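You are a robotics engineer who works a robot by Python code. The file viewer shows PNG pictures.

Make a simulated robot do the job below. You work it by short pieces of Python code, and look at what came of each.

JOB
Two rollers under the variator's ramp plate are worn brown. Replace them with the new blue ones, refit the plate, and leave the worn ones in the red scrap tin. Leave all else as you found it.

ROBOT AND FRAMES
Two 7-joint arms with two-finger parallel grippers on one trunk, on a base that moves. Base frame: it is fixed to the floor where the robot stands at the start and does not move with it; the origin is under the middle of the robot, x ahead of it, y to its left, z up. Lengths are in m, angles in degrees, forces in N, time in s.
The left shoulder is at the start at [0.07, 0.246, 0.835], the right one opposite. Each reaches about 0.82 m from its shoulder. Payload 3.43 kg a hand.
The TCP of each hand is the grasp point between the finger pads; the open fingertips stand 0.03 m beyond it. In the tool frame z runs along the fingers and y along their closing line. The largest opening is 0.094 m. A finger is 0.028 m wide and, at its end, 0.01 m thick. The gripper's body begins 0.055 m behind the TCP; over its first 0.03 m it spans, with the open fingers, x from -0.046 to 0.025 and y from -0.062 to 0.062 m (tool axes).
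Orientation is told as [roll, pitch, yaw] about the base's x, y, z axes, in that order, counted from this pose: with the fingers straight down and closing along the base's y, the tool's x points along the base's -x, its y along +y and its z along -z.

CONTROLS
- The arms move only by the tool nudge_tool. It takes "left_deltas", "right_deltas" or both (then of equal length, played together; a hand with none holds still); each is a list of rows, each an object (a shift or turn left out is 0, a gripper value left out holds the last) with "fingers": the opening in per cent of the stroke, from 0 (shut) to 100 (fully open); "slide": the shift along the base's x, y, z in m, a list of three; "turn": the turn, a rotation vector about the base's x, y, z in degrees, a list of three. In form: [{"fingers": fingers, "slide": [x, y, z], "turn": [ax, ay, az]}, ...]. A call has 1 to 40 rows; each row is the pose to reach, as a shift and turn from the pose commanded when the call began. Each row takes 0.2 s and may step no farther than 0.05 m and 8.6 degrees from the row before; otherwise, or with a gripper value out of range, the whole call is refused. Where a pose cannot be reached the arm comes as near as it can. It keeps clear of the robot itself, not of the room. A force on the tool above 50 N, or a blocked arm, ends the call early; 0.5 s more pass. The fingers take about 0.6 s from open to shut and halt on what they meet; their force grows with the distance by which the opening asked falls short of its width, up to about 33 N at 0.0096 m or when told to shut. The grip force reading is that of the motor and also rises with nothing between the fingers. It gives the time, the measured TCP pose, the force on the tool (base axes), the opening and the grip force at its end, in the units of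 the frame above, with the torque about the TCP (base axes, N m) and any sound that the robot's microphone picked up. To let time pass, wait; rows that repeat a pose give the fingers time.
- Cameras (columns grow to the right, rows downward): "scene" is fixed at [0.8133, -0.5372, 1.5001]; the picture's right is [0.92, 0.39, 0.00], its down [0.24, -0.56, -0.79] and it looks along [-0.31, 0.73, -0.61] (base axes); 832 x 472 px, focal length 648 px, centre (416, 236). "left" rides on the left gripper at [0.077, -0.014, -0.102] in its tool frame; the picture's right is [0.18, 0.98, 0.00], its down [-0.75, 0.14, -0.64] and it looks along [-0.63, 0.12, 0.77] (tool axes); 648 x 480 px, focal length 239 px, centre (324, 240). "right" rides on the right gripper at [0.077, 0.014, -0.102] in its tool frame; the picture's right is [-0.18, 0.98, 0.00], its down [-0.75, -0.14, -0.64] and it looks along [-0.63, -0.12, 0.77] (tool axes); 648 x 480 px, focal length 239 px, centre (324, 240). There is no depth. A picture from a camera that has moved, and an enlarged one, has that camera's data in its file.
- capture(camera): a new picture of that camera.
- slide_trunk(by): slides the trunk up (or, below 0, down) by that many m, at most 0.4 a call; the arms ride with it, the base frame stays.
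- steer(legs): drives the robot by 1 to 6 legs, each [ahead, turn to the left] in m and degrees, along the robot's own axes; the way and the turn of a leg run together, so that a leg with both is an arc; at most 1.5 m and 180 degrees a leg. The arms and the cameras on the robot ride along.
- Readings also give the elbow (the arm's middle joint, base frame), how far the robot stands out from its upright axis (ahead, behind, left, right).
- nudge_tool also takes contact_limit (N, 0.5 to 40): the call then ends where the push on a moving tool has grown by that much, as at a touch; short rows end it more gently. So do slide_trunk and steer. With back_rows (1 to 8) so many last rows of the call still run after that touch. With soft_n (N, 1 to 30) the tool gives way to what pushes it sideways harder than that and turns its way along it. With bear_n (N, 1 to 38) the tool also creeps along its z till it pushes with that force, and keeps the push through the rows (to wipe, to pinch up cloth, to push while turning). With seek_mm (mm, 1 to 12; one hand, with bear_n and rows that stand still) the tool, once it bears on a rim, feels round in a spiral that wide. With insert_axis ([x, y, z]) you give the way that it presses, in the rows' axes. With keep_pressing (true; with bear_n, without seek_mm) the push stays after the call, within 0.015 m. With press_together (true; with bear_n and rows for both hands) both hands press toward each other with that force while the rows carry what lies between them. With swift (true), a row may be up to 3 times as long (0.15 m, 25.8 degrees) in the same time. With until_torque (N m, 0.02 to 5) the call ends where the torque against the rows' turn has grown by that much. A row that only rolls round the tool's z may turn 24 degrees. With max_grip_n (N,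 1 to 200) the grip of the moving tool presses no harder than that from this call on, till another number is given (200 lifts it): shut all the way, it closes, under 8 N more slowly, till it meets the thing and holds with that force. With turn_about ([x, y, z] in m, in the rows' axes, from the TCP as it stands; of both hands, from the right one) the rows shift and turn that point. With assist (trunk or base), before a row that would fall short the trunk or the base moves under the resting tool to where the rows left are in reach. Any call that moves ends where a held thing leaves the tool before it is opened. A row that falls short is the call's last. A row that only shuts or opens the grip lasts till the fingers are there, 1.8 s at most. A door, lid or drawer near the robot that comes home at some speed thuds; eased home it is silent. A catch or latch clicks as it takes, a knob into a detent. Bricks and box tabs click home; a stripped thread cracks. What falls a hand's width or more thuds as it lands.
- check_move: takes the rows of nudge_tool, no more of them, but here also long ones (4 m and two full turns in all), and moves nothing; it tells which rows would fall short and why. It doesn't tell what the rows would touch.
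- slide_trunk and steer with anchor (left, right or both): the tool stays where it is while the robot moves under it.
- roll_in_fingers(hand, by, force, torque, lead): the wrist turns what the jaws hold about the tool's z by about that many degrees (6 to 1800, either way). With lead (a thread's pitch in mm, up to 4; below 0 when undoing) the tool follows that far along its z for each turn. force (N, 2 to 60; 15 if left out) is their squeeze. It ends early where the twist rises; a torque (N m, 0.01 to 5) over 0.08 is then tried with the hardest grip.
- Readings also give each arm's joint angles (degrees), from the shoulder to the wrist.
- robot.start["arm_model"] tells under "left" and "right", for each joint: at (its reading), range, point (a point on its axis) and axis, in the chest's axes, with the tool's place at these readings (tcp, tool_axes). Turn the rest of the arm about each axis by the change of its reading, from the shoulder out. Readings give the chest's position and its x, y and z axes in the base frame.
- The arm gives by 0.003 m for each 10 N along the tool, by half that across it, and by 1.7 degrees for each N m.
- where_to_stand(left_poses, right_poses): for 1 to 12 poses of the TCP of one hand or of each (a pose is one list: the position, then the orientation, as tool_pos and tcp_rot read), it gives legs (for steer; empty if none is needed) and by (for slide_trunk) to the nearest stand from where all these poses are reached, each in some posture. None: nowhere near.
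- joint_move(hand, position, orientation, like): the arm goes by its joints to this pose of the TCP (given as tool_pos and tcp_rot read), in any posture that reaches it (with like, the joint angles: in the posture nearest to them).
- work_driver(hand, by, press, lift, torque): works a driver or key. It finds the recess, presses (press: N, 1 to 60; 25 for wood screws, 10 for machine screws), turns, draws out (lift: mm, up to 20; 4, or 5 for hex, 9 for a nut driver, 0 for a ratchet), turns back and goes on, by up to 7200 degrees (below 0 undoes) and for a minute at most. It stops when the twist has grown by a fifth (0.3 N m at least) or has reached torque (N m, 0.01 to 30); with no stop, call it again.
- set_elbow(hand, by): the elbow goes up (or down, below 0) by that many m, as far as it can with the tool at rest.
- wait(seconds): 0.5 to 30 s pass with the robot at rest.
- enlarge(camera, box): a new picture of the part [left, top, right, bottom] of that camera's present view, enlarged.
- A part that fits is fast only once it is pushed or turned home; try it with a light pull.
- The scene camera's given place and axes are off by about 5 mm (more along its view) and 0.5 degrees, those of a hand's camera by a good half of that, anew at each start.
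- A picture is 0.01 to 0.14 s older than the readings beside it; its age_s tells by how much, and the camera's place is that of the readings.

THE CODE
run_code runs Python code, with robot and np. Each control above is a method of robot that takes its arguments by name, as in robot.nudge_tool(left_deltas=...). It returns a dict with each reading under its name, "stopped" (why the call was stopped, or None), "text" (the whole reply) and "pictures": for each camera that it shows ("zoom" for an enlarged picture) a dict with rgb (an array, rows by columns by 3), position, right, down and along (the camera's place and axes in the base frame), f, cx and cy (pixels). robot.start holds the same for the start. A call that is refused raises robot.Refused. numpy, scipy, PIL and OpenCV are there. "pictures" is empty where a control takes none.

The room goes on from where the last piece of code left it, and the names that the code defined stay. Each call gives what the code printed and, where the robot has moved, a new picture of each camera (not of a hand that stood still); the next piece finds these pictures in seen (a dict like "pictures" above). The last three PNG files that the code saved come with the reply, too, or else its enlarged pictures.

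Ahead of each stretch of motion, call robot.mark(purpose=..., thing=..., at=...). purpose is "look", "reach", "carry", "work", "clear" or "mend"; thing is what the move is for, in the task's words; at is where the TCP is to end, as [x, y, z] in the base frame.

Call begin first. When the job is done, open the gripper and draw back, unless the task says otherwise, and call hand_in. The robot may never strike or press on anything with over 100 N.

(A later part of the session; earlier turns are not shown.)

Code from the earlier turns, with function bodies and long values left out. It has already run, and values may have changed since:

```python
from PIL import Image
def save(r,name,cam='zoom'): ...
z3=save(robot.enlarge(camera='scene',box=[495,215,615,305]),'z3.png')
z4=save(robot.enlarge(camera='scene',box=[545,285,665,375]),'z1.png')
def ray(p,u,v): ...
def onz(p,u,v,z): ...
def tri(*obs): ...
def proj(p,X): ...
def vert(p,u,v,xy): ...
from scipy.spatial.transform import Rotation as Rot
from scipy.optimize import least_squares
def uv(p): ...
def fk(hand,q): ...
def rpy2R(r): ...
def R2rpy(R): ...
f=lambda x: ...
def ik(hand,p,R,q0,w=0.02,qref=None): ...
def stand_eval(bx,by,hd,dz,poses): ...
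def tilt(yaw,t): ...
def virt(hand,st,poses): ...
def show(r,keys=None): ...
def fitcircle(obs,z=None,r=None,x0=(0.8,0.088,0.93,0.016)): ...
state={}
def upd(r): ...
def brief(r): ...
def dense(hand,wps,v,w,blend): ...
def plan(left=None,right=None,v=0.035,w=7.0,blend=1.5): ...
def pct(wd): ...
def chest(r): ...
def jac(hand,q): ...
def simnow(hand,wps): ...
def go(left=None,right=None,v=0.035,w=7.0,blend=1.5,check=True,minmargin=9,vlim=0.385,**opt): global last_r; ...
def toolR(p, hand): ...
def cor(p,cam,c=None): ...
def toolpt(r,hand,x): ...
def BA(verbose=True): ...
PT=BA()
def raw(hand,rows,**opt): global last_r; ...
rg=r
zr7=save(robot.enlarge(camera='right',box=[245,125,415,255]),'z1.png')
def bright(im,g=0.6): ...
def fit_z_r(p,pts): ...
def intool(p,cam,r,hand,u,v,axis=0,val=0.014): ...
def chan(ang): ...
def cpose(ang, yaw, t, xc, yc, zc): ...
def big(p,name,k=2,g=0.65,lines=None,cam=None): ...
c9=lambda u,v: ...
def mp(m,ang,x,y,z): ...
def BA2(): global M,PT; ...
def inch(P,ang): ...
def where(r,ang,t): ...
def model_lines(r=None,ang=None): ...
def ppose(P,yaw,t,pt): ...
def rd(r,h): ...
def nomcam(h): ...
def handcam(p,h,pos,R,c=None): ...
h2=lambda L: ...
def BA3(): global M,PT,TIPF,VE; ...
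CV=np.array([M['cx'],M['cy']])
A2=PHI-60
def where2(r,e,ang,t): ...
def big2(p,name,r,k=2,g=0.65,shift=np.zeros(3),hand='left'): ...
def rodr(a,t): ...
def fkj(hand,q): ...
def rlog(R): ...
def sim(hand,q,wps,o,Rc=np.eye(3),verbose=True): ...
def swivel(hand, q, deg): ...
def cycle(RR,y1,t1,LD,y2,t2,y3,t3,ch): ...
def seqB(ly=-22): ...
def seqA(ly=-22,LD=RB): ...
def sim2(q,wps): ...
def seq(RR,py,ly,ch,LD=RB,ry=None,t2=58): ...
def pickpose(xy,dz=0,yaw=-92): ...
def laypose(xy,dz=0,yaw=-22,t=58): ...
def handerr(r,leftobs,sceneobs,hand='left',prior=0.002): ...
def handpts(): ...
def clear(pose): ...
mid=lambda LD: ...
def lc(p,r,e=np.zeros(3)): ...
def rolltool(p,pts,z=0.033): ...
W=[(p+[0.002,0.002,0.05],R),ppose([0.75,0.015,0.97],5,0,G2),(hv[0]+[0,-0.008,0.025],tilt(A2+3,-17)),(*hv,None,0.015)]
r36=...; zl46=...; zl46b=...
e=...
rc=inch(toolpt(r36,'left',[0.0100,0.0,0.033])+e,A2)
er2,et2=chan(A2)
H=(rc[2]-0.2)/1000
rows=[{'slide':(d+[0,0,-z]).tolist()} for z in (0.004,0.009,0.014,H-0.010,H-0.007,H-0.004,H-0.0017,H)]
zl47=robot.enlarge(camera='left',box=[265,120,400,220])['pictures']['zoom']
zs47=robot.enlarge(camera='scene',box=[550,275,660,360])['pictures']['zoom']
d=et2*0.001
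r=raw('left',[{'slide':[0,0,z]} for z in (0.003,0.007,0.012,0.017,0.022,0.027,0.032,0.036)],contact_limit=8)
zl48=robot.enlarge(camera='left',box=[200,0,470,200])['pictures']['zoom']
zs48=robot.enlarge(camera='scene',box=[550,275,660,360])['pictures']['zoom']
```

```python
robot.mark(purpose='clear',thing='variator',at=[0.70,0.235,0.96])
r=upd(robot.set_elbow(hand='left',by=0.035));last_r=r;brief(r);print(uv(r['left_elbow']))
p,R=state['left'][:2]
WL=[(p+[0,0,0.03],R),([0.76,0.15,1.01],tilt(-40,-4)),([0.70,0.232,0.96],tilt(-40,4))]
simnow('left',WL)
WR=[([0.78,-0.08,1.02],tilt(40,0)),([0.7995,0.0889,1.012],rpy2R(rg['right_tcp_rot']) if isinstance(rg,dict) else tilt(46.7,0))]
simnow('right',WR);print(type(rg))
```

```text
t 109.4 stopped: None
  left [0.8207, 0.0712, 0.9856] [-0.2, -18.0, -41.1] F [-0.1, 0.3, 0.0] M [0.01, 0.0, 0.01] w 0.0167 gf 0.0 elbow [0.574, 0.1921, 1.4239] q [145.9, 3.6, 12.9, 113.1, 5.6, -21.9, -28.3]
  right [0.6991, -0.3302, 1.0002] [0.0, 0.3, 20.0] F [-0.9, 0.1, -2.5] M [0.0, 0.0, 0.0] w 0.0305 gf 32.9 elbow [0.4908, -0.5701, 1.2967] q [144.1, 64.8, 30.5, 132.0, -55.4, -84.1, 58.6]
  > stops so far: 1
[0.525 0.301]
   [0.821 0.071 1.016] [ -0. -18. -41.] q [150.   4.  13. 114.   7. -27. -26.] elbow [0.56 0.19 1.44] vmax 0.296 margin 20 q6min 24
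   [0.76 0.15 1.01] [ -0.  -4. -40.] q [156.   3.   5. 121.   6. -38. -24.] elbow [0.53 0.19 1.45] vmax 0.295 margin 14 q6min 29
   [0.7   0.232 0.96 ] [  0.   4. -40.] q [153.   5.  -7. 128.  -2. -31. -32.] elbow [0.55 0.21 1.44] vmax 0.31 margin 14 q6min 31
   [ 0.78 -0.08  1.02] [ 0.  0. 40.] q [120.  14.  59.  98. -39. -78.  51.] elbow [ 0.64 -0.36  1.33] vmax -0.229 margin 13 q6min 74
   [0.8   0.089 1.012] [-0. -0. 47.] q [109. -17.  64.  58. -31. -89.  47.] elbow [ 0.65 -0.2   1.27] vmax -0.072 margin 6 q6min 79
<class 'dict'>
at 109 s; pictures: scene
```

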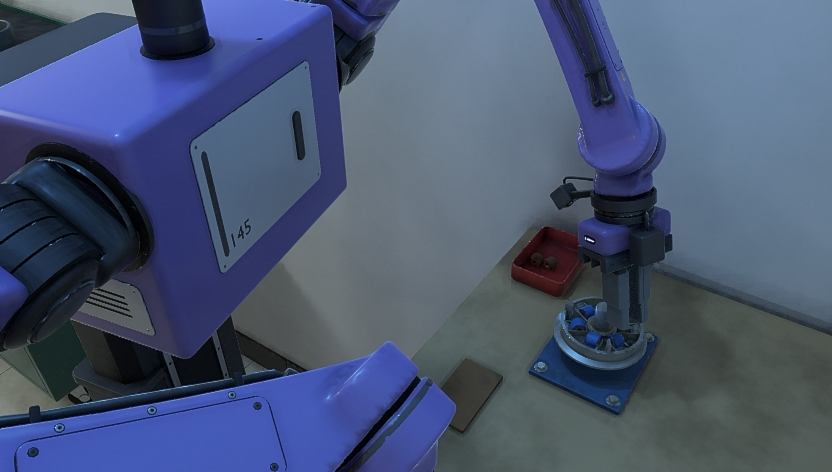

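```python
Rg=rpy2R(rg['right_tcp_rot']);print(rg['right_tool_pos'],rg['right_tcp_rot'])
WL=[(p+[0,0,0.03],R),([0.76,0.15,1.01],tilt(-40,-4),100),([0.695,0.235,0.96],tilt(-40,2))]
WR=[([0.78,-0.08,1.02],tilt(40,0)),([0.7997,0.0889,1.014],Rg),([0.7997,0.0889,0.994],Rg,None,0.015)]
robot.mark(purpose='carry',thing="variator's ramp plate",at=[0.7997,0.0889,0.958])
r=go(left=WL,right=WR,v=0.033,blend=1.3,minmargin=11)
if r:
    r40=r
    zr50=robot.enlarge(camera='right',box=[245,105,415,255])['pictures']['zoom']
    zr50b=robot.enlarge(camera='right',box=[215,10,425,190])['pictures']['zoom']
    zs50=robot.enlarge(camera='scene',box=[545,275,665,370])['pictures']['zoom']
    big(zr50,'z1.png',2);big(zr50b,'z2.png',1.5);big(zs50,'z3.png',1.5)
```

```text
[0.7987, 0.0891, 0.9583] [-0.1, -0.3, 46.6]
t 113.1 stopped: None
  left [0.6952, 0.2359, 0.9587] [0.0, 1.9, -39.7] F [0.4, 1.1, 0.2] M [0.03, 0.0, 0.02] w 0.0936 gf 0.0 elbow [0.5429, 0.2216, 1.447] q [154.1, 7.3, -8.0, 130.2, -3.4, -28.7, -33.1]
  right [0.8013, 0.089, 0.9936] [-0.4, -0.4, 46.5] F [-0.4, -0.6, -2.4] M [-0.01, -0.01, 0.03] w 0.0305 gf 33.1 elbow [0.6472, -0.1996, 1.2677] q [107.6, -18.2, 62.2, 58.1, -32.3, -86.1, 45.6]
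  > left joints allow a turn about the tool's z of: [200.0, -130.0]
  > right joints allow a turn about the tool's z of: [50.0, -240.0]
  > stops so far: 1
  left elbow v 0.324
at 113 s; pictures: scene, right, left, z1.png, z2.png, z3.png
```

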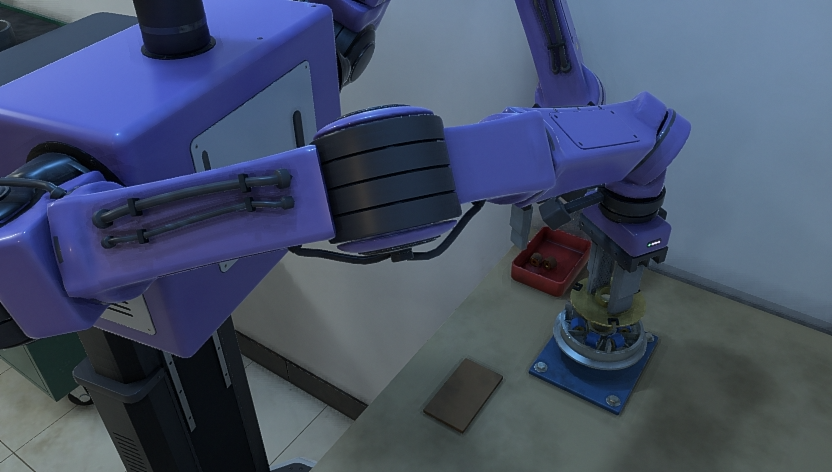

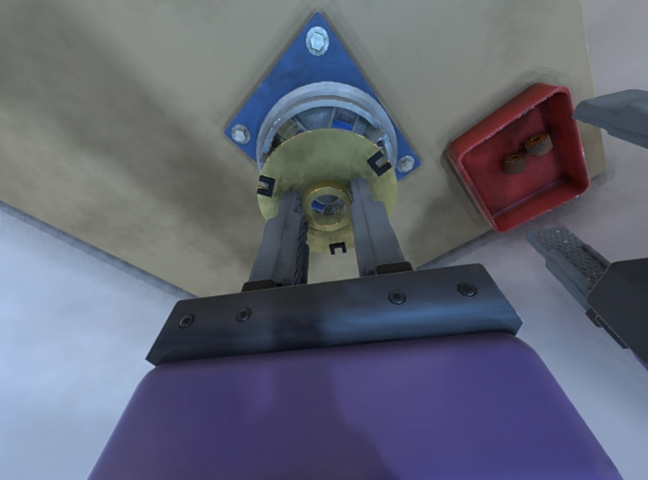

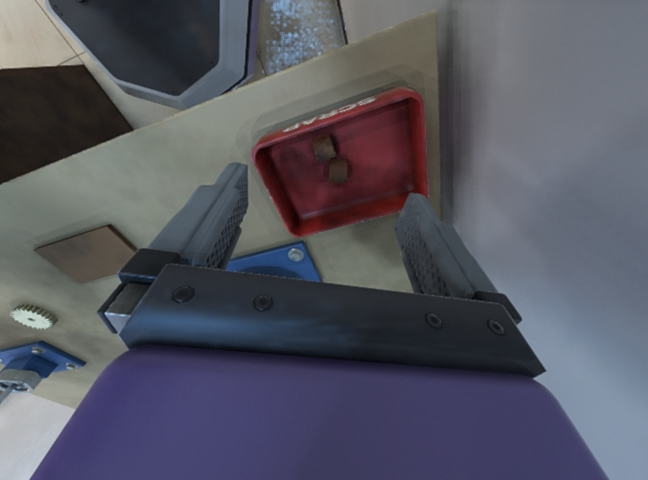

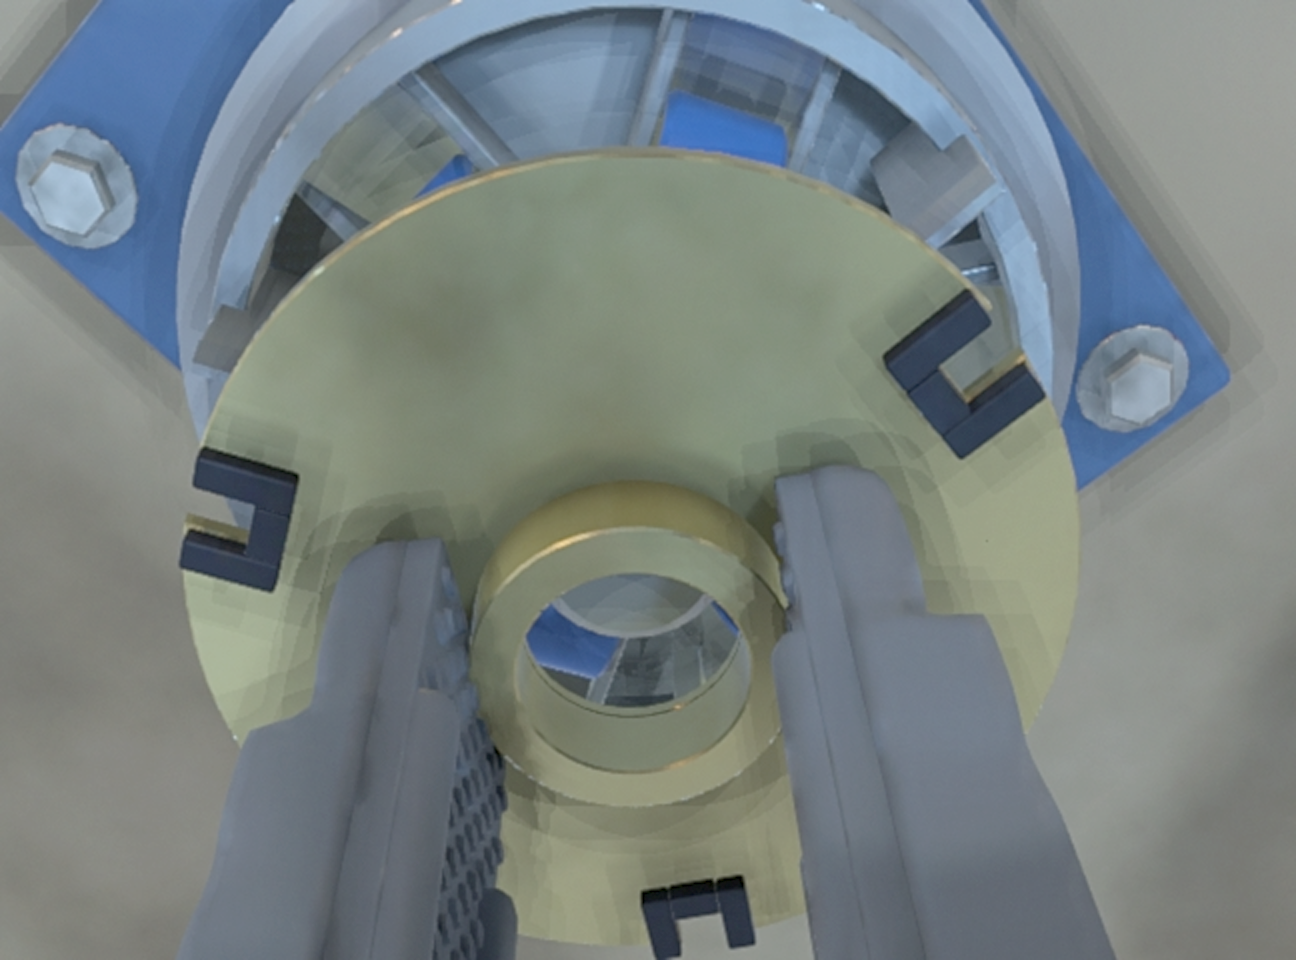

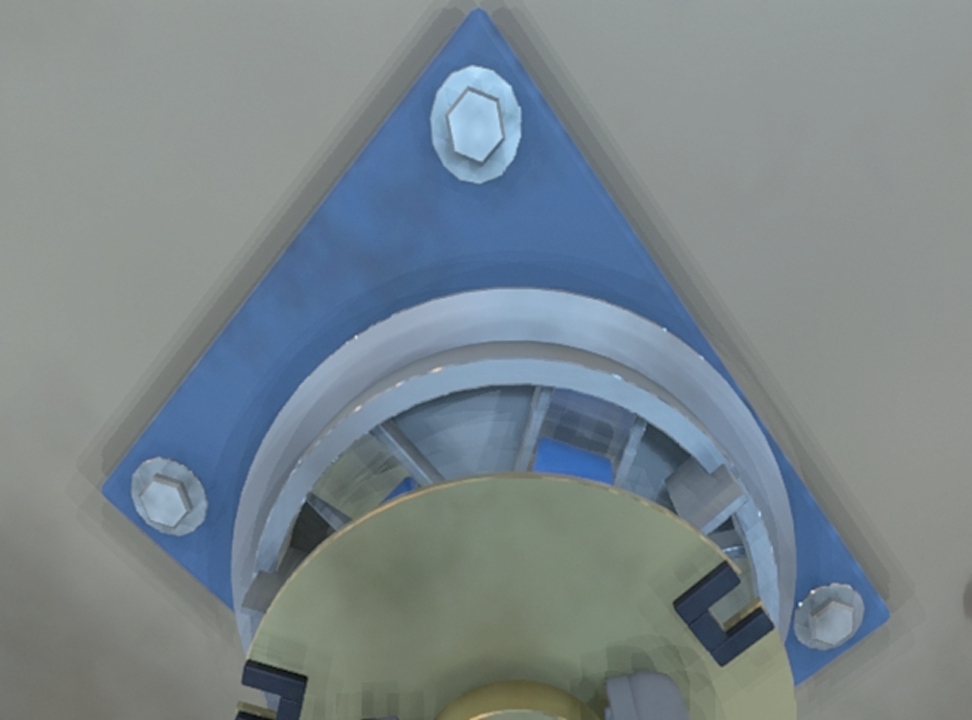

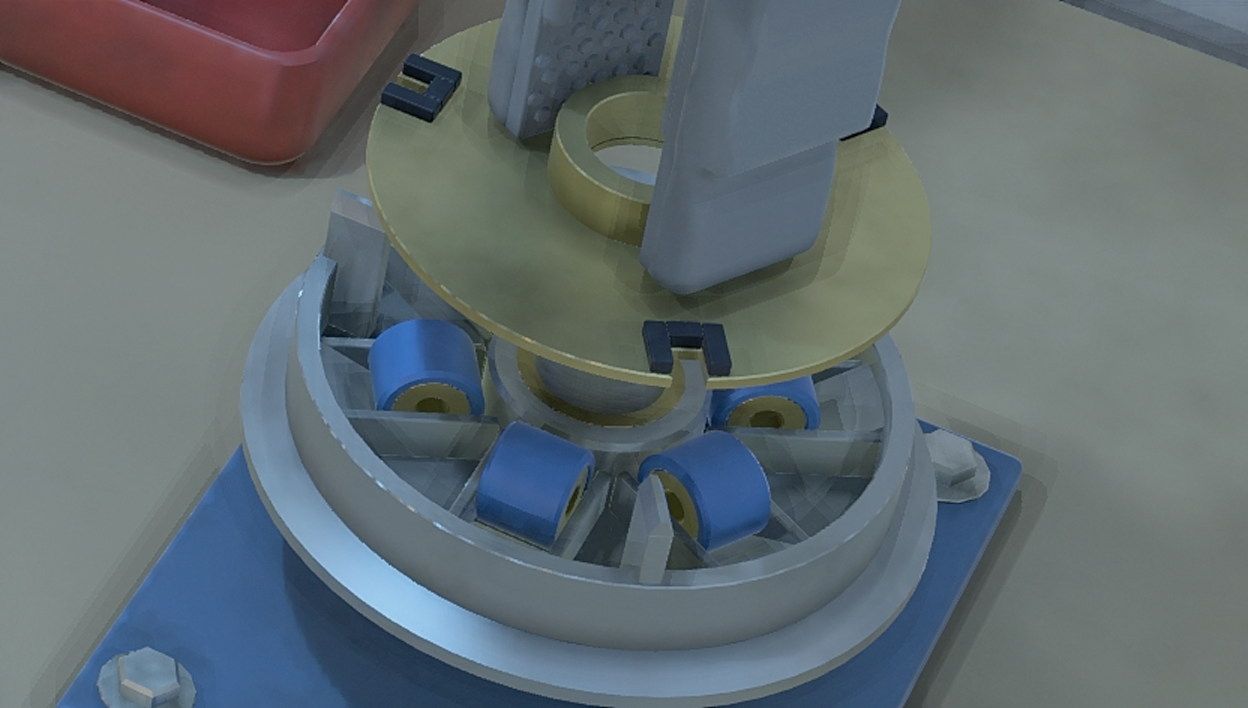

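```python
e0=handerr(rg,[(zr7,PT['shaft'],315,365),(zr7,mp(M,270,M['ro'],0,M['zt']),14,233),(zr7,mp(M,270,M['ri'],0,M['zt']),81,253),(zr7,mp(M,150,M['ri'],0,M['zt']),513,165),(zr7,mp(M,150,M['ro'],0,M['zt']),572,120),(zr7,PT['b4'],637,216)],[],hand='right')
e1=handerr(r40,[(zr50,PT['b2'],66/2,193/2),(zr50,PT['b4'],1141/2,390/2),(zr50b,PT['b1'],476/1.5,126/1.5),(zr50,mp(M,150,M['ro'],0,M['zt']),1001/2,188/2)],[(zs50,1,1,521/1.5,139/1.5)],hand='right')
T0=np.array(rg['right_tool_pos'])+e0;T1=np.array(r40['right_tool_pos'])+e1;print(T0,T1)
q=handcam(zr50,'right',T1,rpy2R(r40['right_tcp_rot']))
dz=T1[2]-T0[2]
def circ(P):
    P=np.array(P)[:,:2];s=least_squares(lambda x:(np.linalg.norm(P-x[:2],axis=1)-x[2])*1000,[0.8,0.089,0.011],x_scale=0.001);return s.x.round(4)
print('bore',circ([onz(q,u/2,v/2,0.9351+dz) for u,v in ((630,574),(560,594),(516,675),(545,740),(635,772),(720,742),(752,672),(715,600))]),'shaft',CV)
print('plate',circ([onz(q,u/2,v/2,0.9258+dz) for u,v in ((620,155),(420,210),(260,335),(183,600),(235,738),(600,945),(1030,735),(1080,520),(900,228))]))
print('shaft edge',circ([onz(q,u/2,v/2,0.947) for u,v in ((552,606),(580,626),(630,638),(680,628),(716,603))]))
sc=cor(zs50,'scene');print('plate by scene',circ([onz(sc,u/1.5,v/1.5,0.9258+dz) for u,v in ((367,160),(400,243),(500,322),(600,362),(780,373),(880,333),(931,235),(900,142),(440,42))]))
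```

```text
hand err mm [ 0.7 -0.4 -0.1] res [ 0.4 -0.7  0.5  1.7 -0.2  0.2 -1.6 -0.6 -0.9 -1.3  1.7  0.7]
hand err mm [-0.7 -0.2 -0.4] res [ 0.3  1.8 -1.9 -0.7  0.3 -1.   1.1 -0.3 -0.4  0.4]
[0.79939452 0.08868255 0.95819284] [0.80059539 0.08879612 0.99324639]
bore [0.8017 0.0896 0.0116] shaft [0.8002295  0.08915148]
plate [0.8016 0.0894 0.0452]
shaft edge [0.8001 0.0886 0.0118]
plate by scene [0.8009 0.0905 0.0448]
at 113 s; pictures: none, as the robot has not moved
```

```python
dT=np.degrees(Rot.from_matrix(Rg@rpy2R(r40['right_tcp_rot']).T).as_rotvec());print(dT)
rows=[{'slide':[-0.0013,-0.0003,-z],'turn':dT.tolist()} for z in (0.002,0.006,0.009,0.012,0.016,0.020,0.023,0.026,0.029,0.032,0.034,0.0355)]
r=raw('right',rows,contact_limit=7);r41=r
zr51=robot.enlarge(camera='right',box=[245,125,415,255])['pictures']['zoom']
zs51=robot.enlarge(camera='scene',box=[545,270,665,370])['pictures']['zoom']
Image.fromarray(zr51['rgb']).save('z1.png');Image.fromarray(zs51['rgb']).save('z2.png')
```

```text
[0.13371527 0.28656041 0.10183233]
t 115.9 stopped: None
  left [0.6956, 0.2365, 0.9593] [0.0, 1.9, -39.7] F [0.4, -0.1, 0.1] M [-0.03, -0.04, 0.04] w 0.0936 gf 0.1 elbow [0.5428, 0.2176, 1.4425] q [154.4, 7.3, -8.0, 130.2, -3.3, -28.9, -33.1]
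  right [0.7988, 0.0889, 0.9576] [0.0, -0.2, 46.6] F [3.5, -1.2, -0.2] M [-0.03, -0.17, -0.05] w 0.0305 gf 32.2 elbow [0.6511, -0.1964, 1.2455] q [103.5, -18.7, 60.8, 57.4, -35.8, -83.3, 44.8]
  > right joints allow a turn about the tool's z of: [50.0, -230.0]
  > stops so far: 1
at 116 s; pictures: scene, right, z1.png, z2.png
```

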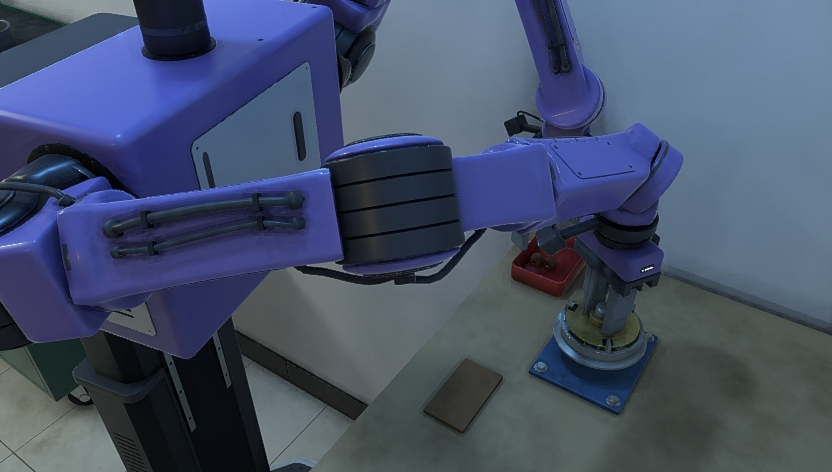

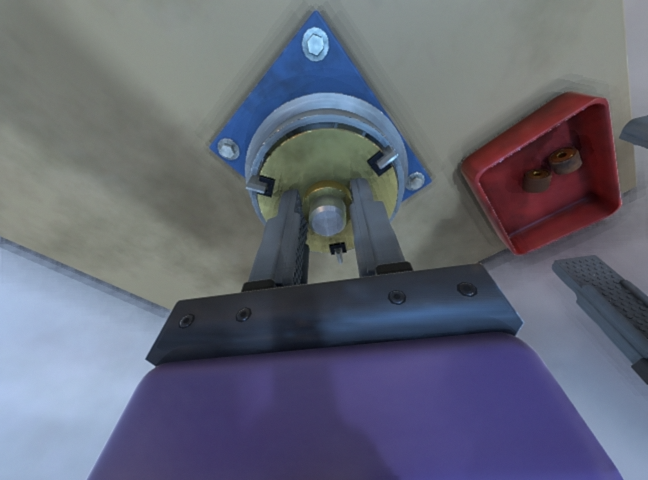

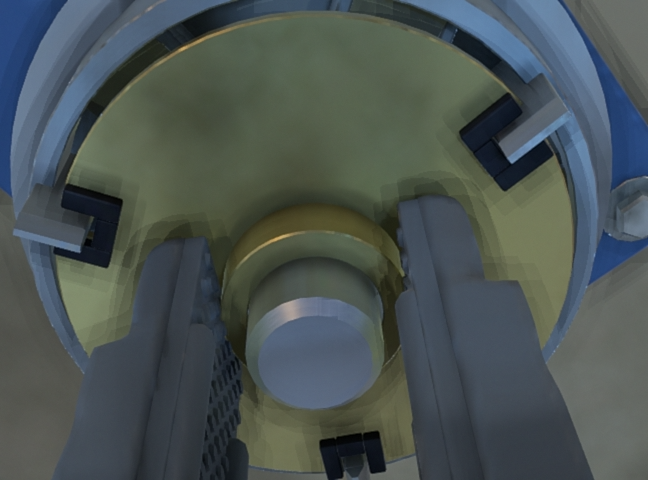

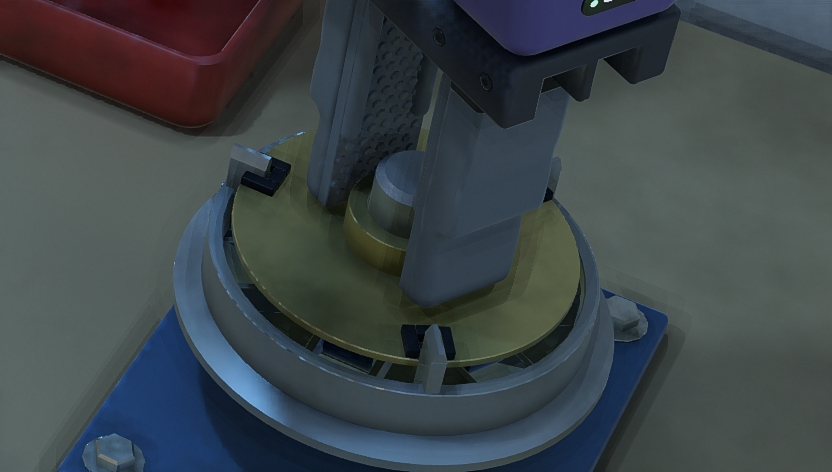

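```python
r=raw('right',[{'slide':[0.0004,-0.0001,-z]} for z in (0.0005,0.001,0.0016)],contact_limit=4)
robot.mark(purpose='clear',thing="variator's ramp plate",at=[0.76,-0.1,1.07])
r=raw('right',[{'fingers':pct(0.040)},{'fingers':pct(0.040)}])
zr52=robot.enlarge(camera='right',box=[245,125,415,255])['pictures']['zoom']
Image.fromarray(zr52['rgb']).save('z1.png')
```

```text
t 116.7 stopped: None
  left [0.6953, 0.2366, 0.9594] [0.0, 1.9, -39.7] F [-0.2, -0.2, -0.4] M [0.01, 0.0, 0.0] w 0.0936 gf 0.0 elbow [0.5428, 0.2176, 1.4425] q [154.4, 7.3, -8.0, 130.2, -3.3, -28.9, -33.1]
  right [0.7988, 0.0889, 0.9572] [0.1, -0.3, 46.6] F [2.5, 0.1, 2.5] M [0.03, -0.1, 0.01] w 0.0305 gf 33.5 elbow [0.6527, -0.1984, 1.2469] q [103.5, -18.7, 60.8, 57.4, -35.8, -83.0, 44.7]
  > right joints allow a turn about the tool's z of: [50.0, -230.0]
  > stops so far: 1
t 118.3 stopped: None
  left [0.6951, 0.2366, 0.9594] [0.0, 1.9, -39.7] F [0.6, 0.8, -0.2] M [0.03, 0.0, 0.0] w 0.0936 gf 0.1 elbow [0.5428, 0.2176, 1.4425] q [154.4, 7.3, -8.0, 130.2, -3.3, -28.9, -33.1]
  right [0.7977, 0.0889, 0.9579] [0.1, -0.1, 46.6] F [0.2, 0.2, -0.2] M [0.02, 0.0, 0.01] w 0.0405 gf 0.0 elbow [0.6537, -0.1973, 1.245] q [103.4, -18.8, 60.7, 57.2, -35.5, -83.2, 44.6]
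  > right joints allow a turn about the tool's z of: [50.0, -230.0]
  > stops so far: 1
at 118 s; pictures: scene, right, z1.png
```

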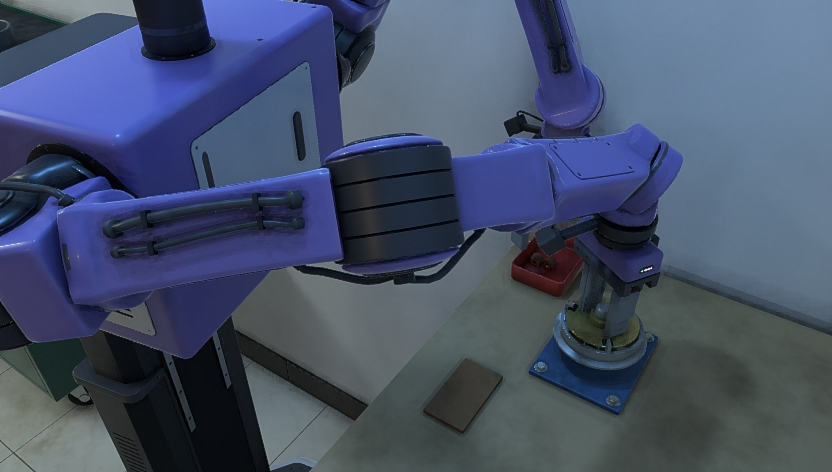

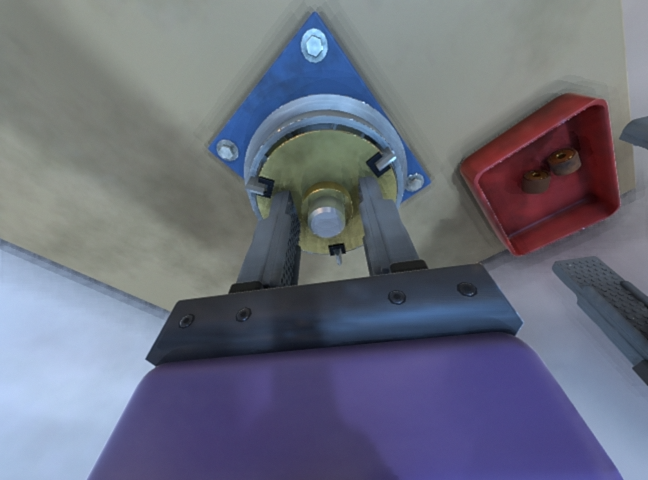

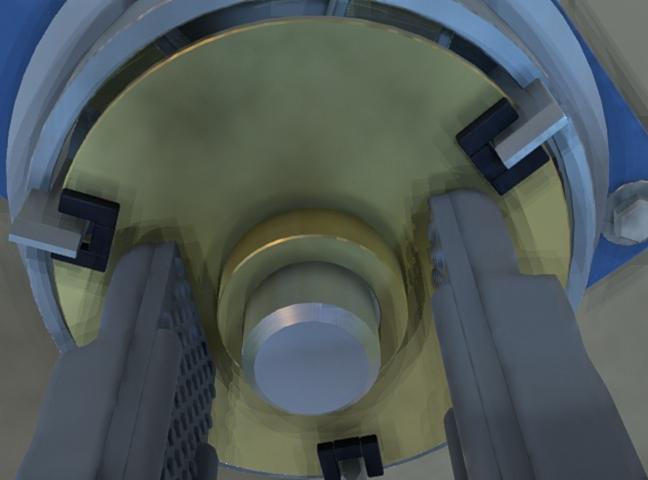

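```python
p,R=state['right'][:2]
WR=[(p+[0,0,0.055],R,None,0.022),([0.78,-0.02,1.05],tilt(38,0),100),([0.72,-0.22,1.065],tilt(20,0))]
WL=[([0.71,0.228,1.005],tilt(-35,9))]
simnow('left',WL);simnow('right',WR)
robot.mark(purpose='clear',thing="variator's ramp plate",at=[0.72,-0.22,1.065])
r=go(left=WL,right=WR,v=0.035,blend=1.3,minmargin=11)
zf=robot.enlarge(camera='scene',box=[545,285,665,375])['pictures']['zoom']
zt=robot.enlarge(camera='scene',box=[495,215,615,305])['pictures']['zoom']
Image.fromarray(np.vstack([z4['rgb'],zf['rgb']])).save('z1.png');Image.fromarray(np.vstack([z3['rgb'],zt['rgb']])).save('z2.png')
```

```text
[0.71  0.228 1.005] [  0.   9. -35.] q [158.   1.  -5. 124.   5. -47. -22.] elbow [0.53 0.19 1.46] vmax 0.307 margin 12 q6min 35
   [0.798 0.089 1.013] [ 0. -0. 47.] q [109. -17.  64.  59. -31. -89.  47.] elbow [ 0.65 -0.2   1.27] vmax -0.068 margin 5 q6min 85
   [ 0.78 -0.02  1.05] [ 0.  0. 38.] q [121.   5.  62.  88. -32. -83.  55.] elbow [ 0.64 -0.31  1.34] vmax -0.092 margin 10 q6min 83
   [ 0.72  -0.22   1.065] [ 0.  0. 20.] q [140.  41.  48. 124. -38. -81.  66.] elbow [ 0.55 -0.49  1.36] vmax -0.197 margin 20 q6min 79
t 121.9 stopped: None
  left [0.7092, 0.226, 1.0046] [-0.3, 9.1, -35.6] F [1.0, -0.5, 0.0] M [0.0, 0.04, 0.0] w 0.0936 gf 0.0 elbow [0.5263, 0.187, 1.4536] q [157.9, 1.3, -5.3, 124.1, 5.0, -47.8, -22.6]
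  right [0.7205, -0.2196, 1.0622] [0.1, -0.5, 19.9] F [-0.1, 0.4, -0.5] M [0.01, -0.03, 0.05] w 0.0939 gf 0.1 elbow [0.5505, -0.4886, 1.3655] q [141.1, 41.2, 46.8, 123.9, -38.1, -80.0, 65.4]
  > left joints allow a turn about the tool's z of: [210.0, -80.0]
  > right joints allow a turn about the tool's z of: [170.0, -290.0]
  > stops so far: 1
  left elbow v 0.287
at 122 s; pictures: scene, right, left, z1.png, z2.png
```

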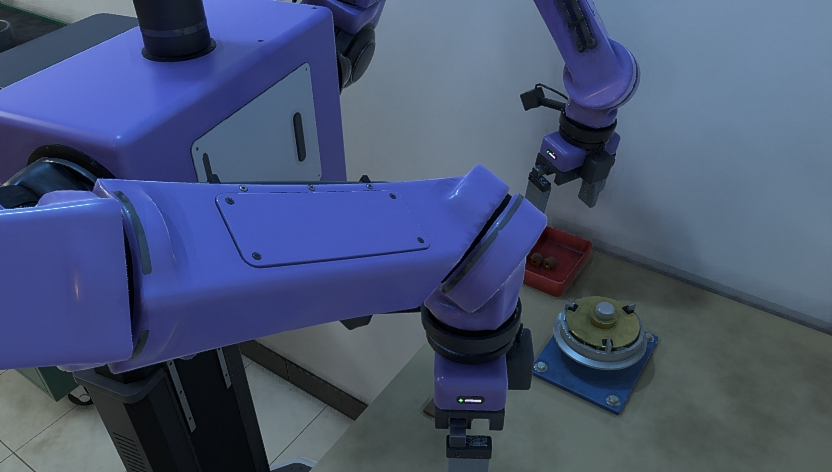

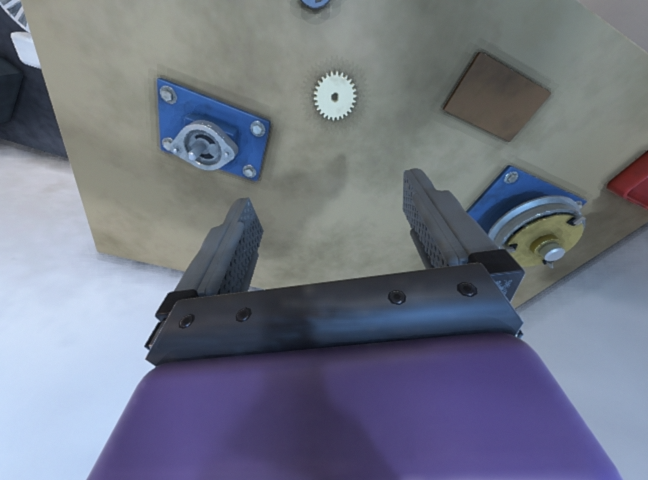

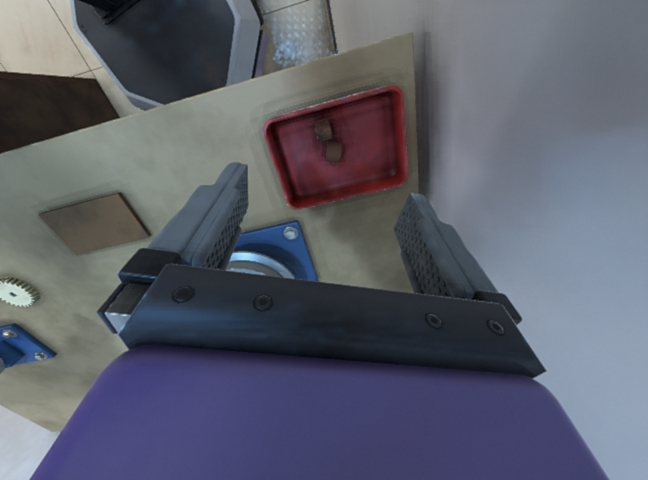

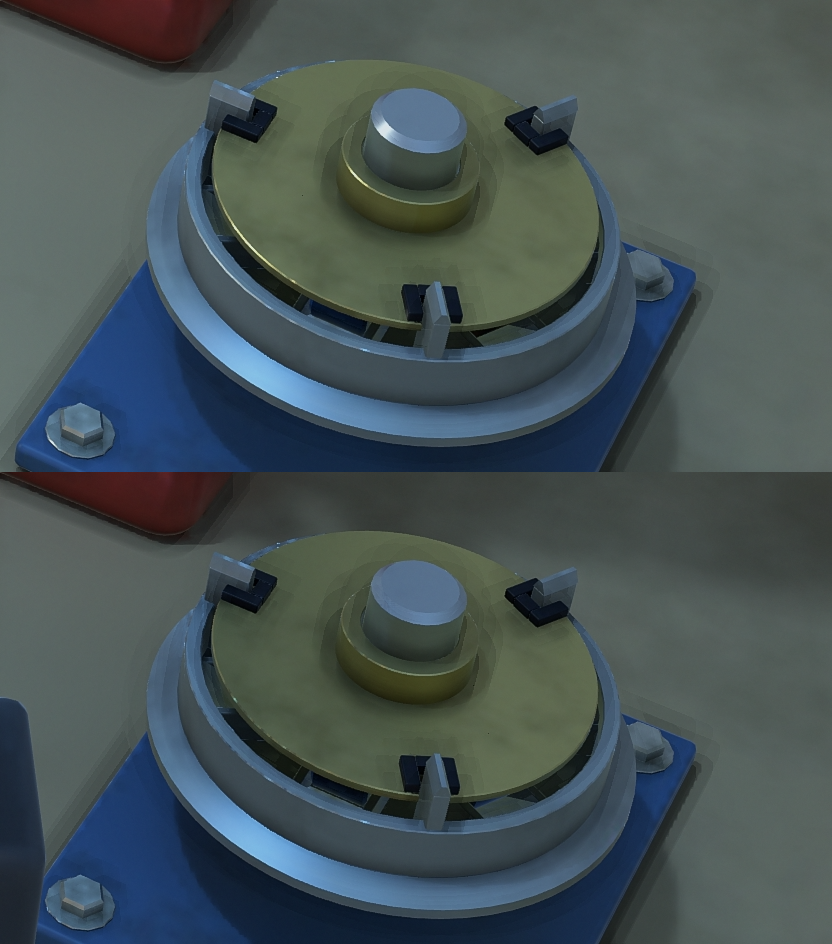

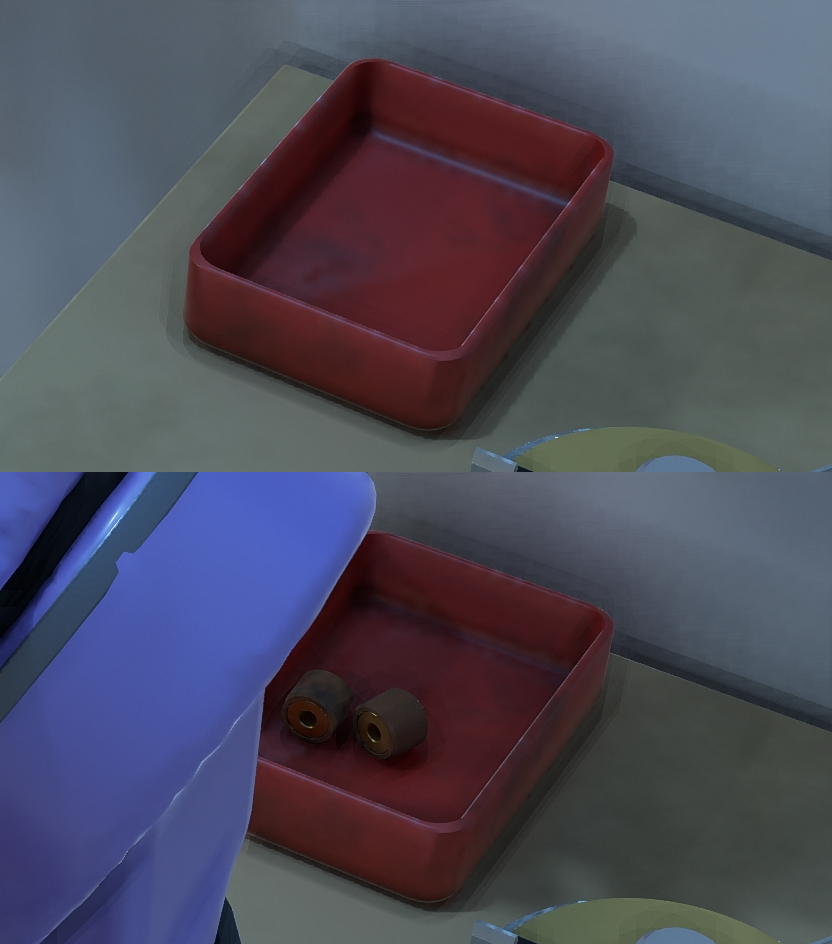

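Request:
hand_in()

```text
Handed in.
```

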